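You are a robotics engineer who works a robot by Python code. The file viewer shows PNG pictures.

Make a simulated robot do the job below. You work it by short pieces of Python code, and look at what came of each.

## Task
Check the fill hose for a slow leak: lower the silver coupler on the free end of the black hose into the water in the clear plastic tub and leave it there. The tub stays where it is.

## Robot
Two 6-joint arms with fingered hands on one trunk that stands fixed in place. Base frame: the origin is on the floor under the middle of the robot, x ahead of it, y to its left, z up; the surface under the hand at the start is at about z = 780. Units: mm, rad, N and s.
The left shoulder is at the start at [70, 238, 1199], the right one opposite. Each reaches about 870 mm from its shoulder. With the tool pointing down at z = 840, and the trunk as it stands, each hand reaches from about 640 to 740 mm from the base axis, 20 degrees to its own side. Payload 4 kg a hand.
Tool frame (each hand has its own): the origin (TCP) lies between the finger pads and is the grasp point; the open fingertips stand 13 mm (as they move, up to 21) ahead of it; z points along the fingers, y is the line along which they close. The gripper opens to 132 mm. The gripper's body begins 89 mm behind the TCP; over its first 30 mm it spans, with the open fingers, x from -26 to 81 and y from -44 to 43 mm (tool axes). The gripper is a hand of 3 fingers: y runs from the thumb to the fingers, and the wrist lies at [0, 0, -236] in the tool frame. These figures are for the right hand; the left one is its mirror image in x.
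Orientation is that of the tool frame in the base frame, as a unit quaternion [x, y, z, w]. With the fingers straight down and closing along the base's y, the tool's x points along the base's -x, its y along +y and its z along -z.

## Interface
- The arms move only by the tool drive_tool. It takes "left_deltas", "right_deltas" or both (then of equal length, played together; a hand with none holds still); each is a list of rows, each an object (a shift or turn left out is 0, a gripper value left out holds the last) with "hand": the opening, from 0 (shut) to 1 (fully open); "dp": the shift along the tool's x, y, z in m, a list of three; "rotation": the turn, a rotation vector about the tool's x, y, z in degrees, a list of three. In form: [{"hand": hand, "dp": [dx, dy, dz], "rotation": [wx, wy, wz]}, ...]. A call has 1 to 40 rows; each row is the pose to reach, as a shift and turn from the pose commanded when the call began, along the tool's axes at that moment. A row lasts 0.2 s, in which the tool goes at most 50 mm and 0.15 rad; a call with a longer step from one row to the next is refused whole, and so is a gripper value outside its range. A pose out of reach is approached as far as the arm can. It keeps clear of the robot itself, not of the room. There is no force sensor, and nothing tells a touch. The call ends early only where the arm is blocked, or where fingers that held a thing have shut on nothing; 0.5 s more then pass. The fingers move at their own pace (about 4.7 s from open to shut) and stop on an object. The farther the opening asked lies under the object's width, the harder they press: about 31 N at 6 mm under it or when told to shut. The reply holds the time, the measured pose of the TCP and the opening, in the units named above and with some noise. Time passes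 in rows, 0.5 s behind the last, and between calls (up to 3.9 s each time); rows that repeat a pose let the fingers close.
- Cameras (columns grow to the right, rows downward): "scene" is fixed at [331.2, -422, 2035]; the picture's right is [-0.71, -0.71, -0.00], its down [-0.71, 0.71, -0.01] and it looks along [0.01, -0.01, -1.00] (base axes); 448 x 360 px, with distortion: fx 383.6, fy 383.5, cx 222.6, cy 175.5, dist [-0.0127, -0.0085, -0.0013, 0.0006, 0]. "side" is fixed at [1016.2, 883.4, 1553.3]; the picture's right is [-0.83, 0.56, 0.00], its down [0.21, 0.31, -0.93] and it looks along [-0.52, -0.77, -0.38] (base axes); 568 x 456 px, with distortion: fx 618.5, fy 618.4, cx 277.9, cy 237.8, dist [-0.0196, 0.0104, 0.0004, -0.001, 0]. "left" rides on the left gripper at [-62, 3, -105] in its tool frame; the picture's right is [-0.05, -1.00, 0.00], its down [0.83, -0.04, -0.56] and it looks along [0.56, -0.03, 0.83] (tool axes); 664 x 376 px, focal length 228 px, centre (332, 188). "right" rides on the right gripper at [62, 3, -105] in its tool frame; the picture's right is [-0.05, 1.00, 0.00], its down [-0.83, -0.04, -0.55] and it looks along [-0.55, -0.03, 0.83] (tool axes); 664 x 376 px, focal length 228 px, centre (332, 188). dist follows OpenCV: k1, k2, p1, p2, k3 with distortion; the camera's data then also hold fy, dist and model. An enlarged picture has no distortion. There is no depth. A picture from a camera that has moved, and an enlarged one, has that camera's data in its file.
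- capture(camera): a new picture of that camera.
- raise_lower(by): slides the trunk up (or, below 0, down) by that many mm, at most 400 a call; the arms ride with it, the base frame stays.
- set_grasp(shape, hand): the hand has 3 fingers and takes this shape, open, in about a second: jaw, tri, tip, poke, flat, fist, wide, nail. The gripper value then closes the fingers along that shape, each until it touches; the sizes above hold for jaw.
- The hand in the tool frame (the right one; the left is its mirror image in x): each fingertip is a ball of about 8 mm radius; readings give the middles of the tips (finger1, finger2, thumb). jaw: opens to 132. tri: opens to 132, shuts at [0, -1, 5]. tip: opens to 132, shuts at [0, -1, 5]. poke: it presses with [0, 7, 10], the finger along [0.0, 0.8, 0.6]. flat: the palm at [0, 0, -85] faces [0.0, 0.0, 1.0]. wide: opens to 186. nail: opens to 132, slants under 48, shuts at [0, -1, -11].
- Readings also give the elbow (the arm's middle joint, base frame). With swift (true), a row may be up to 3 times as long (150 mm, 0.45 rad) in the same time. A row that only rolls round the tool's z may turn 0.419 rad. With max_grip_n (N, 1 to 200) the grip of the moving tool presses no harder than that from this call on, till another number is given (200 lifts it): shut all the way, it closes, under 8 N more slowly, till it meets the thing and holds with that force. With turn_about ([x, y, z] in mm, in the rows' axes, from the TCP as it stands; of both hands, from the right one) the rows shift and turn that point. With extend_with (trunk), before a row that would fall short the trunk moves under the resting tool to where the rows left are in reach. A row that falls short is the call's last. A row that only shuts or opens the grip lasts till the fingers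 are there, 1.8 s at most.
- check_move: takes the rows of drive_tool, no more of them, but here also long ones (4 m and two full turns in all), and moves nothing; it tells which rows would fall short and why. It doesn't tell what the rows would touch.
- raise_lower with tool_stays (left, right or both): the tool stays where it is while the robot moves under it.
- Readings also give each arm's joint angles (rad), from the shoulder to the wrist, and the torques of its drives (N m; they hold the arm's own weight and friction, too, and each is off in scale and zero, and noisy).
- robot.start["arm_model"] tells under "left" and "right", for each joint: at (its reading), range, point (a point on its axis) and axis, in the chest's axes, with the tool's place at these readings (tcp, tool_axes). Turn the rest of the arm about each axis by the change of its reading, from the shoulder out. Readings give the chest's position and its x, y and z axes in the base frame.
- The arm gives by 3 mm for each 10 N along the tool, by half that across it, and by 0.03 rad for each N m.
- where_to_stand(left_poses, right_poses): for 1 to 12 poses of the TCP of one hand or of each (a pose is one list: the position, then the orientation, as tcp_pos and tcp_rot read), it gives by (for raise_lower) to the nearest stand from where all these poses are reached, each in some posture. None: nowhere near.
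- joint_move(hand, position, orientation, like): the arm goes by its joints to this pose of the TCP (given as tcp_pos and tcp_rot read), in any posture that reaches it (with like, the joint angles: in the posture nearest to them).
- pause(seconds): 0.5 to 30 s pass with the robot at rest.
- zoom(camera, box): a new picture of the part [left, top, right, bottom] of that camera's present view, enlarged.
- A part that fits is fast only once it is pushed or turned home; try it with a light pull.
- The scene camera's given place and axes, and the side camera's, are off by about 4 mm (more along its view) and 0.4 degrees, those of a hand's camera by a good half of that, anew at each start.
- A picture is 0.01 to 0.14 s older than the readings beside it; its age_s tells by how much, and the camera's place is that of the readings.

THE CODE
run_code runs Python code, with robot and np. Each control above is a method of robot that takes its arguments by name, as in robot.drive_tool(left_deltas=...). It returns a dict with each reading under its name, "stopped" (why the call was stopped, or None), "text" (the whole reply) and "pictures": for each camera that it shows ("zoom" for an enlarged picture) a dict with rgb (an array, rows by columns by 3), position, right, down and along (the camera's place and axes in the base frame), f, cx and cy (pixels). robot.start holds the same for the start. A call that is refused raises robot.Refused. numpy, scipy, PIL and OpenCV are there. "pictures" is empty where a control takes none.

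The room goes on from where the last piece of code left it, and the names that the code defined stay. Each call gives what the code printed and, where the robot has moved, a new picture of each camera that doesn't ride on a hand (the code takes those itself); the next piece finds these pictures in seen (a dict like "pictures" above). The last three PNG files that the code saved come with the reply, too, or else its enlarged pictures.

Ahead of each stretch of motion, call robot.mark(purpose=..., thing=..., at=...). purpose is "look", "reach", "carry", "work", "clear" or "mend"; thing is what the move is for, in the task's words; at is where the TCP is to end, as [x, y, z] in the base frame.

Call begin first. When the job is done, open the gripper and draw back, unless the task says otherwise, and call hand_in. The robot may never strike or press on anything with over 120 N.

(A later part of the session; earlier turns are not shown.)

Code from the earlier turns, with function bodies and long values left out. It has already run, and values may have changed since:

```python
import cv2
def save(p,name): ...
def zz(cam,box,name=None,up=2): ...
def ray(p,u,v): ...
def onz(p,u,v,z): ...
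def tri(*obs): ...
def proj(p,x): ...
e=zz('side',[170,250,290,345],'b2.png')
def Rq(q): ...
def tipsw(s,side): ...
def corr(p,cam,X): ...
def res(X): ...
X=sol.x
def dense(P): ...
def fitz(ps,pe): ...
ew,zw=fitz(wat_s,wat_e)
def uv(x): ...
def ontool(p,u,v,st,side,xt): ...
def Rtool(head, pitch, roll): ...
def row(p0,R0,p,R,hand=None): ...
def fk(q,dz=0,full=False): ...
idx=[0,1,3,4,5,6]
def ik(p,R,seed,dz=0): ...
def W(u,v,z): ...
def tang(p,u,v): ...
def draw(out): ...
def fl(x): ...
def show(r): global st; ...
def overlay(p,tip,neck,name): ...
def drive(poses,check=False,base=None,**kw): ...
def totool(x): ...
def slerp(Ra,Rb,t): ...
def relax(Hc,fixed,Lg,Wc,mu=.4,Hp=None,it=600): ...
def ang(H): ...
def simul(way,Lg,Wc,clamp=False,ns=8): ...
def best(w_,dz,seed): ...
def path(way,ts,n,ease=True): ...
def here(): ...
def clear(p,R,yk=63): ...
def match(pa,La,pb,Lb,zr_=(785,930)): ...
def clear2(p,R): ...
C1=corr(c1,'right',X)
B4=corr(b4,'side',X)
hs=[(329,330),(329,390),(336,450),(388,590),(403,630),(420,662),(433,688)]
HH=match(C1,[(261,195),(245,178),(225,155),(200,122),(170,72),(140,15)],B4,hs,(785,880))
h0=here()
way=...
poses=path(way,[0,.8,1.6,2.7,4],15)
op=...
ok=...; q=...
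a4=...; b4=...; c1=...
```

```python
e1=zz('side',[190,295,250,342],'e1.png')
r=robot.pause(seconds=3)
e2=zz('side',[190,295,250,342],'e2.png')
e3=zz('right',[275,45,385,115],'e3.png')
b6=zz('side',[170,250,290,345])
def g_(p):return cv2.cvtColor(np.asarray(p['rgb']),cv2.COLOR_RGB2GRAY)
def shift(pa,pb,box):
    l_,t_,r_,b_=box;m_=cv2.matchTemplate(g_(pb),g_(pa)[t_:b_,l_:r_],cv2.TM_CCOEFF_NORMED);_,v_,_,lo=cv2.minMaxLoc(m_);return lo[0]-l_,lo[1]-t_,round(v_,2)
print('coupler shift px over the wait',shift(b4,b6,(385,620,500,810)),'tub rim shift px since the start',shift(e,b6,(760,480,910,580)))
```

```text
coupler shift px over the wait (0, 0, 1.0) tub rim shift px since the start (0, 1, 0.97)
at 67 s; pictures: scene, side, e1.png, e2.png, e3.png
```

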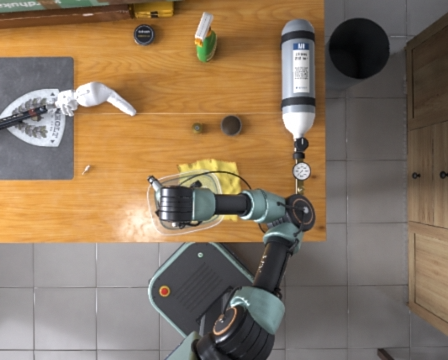

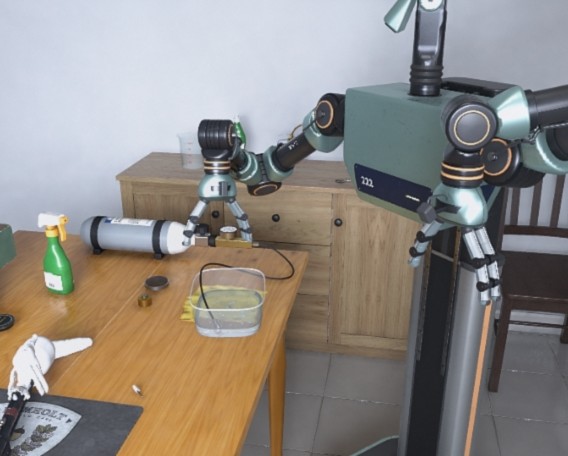

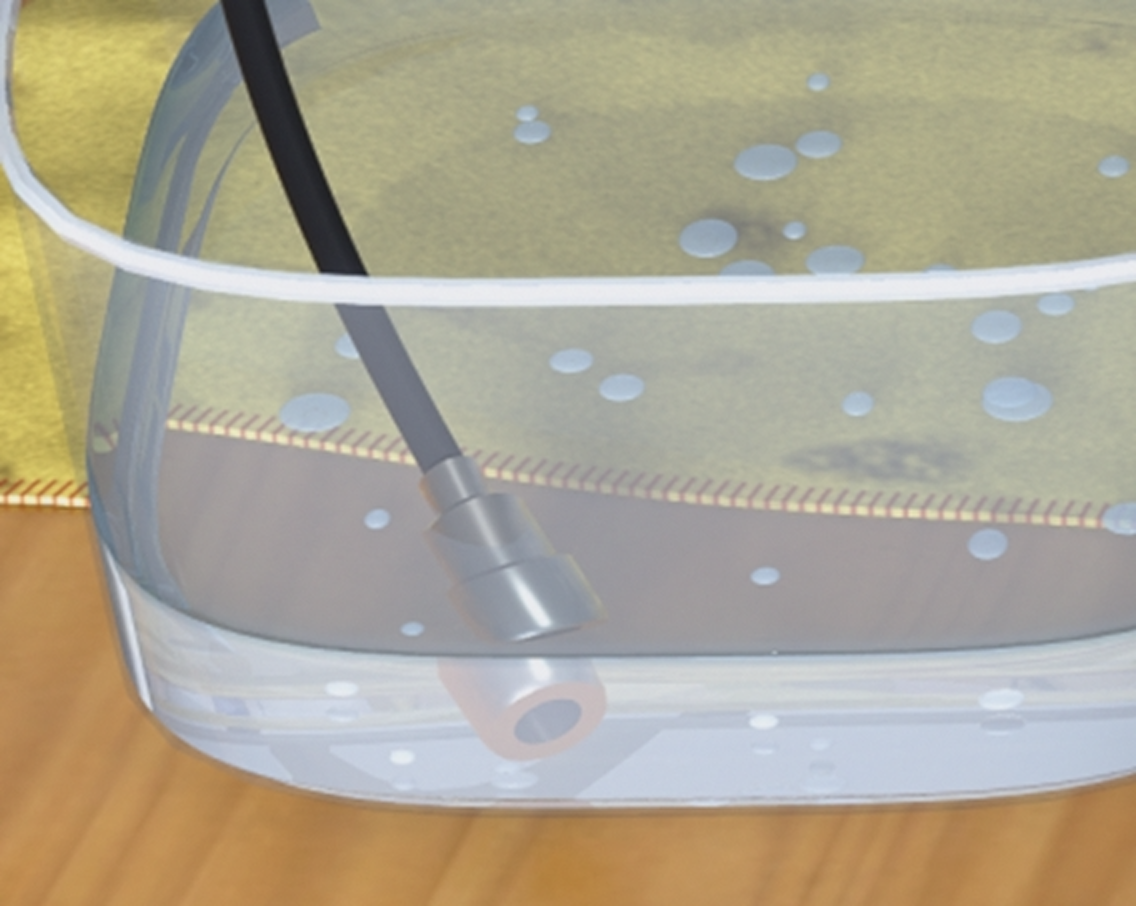

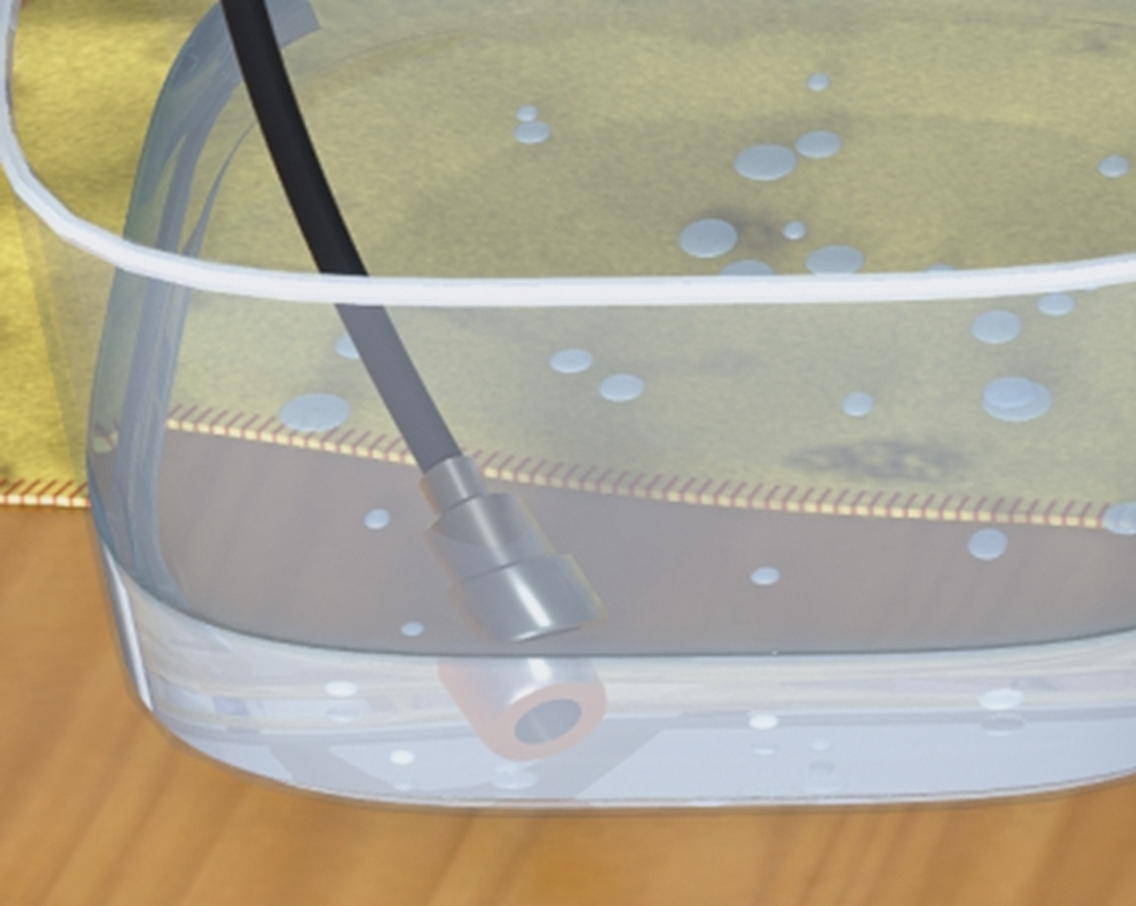

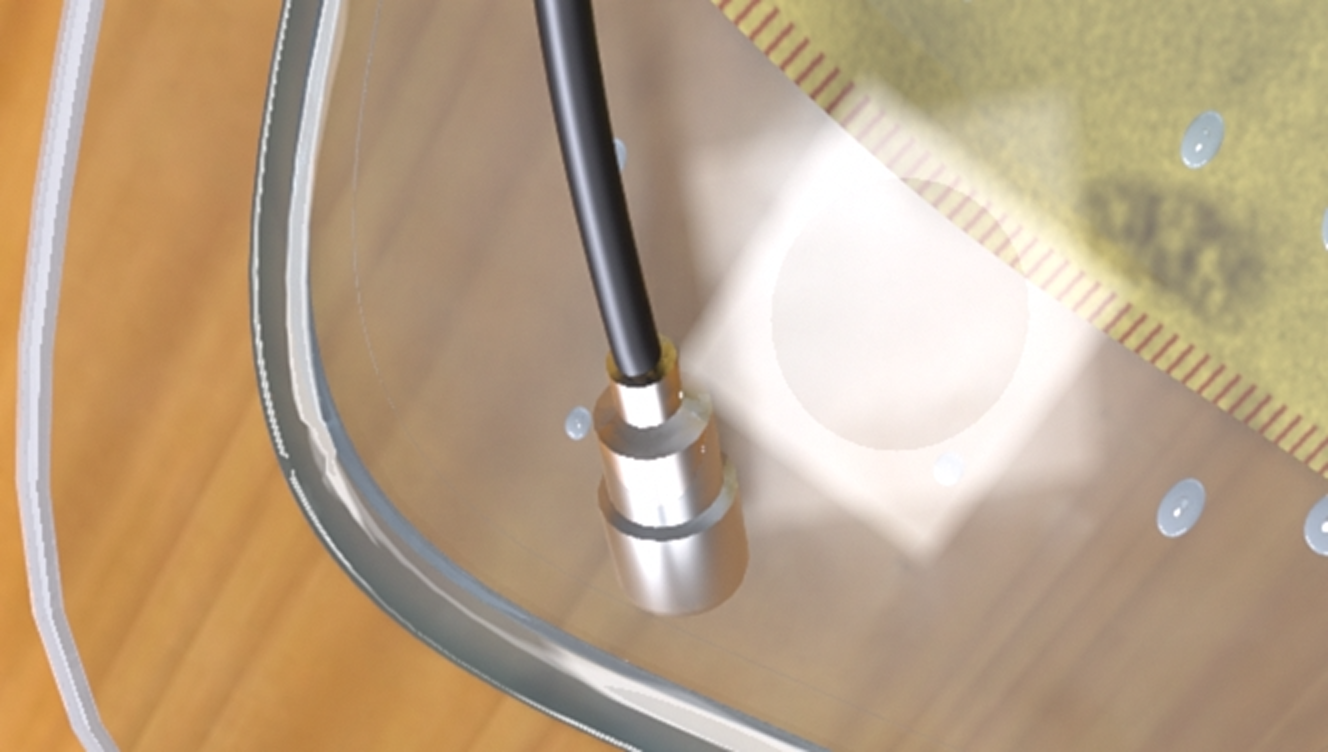

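```python
E2=corr(e2,'side',X);E3=corr(e3,'right',X)
print('neck end',tri((E2,448,478),(E3,642,361)))
print('top of neck end',tri((E2,452,457),(E3,643,386)))
print('top of shoulder',tri((E2,468,501),(E3,653,458)))
print('water at start',zw)
```

```text
neck end (array([ 408.792, -276.183,  810.215]), [0.7, 0.7])
top of neck end (array([ 408.705, -274.759,  813.894]), [0.8, 0.8])
top of shoulder (array([ 410.171, -266.515,  811.998]), [1.6, 1.6])
water at start 810.0
at 67 s; pictures: none, as the robot has not moved
```

Request:
hand_in()

```text
Handed in.
```

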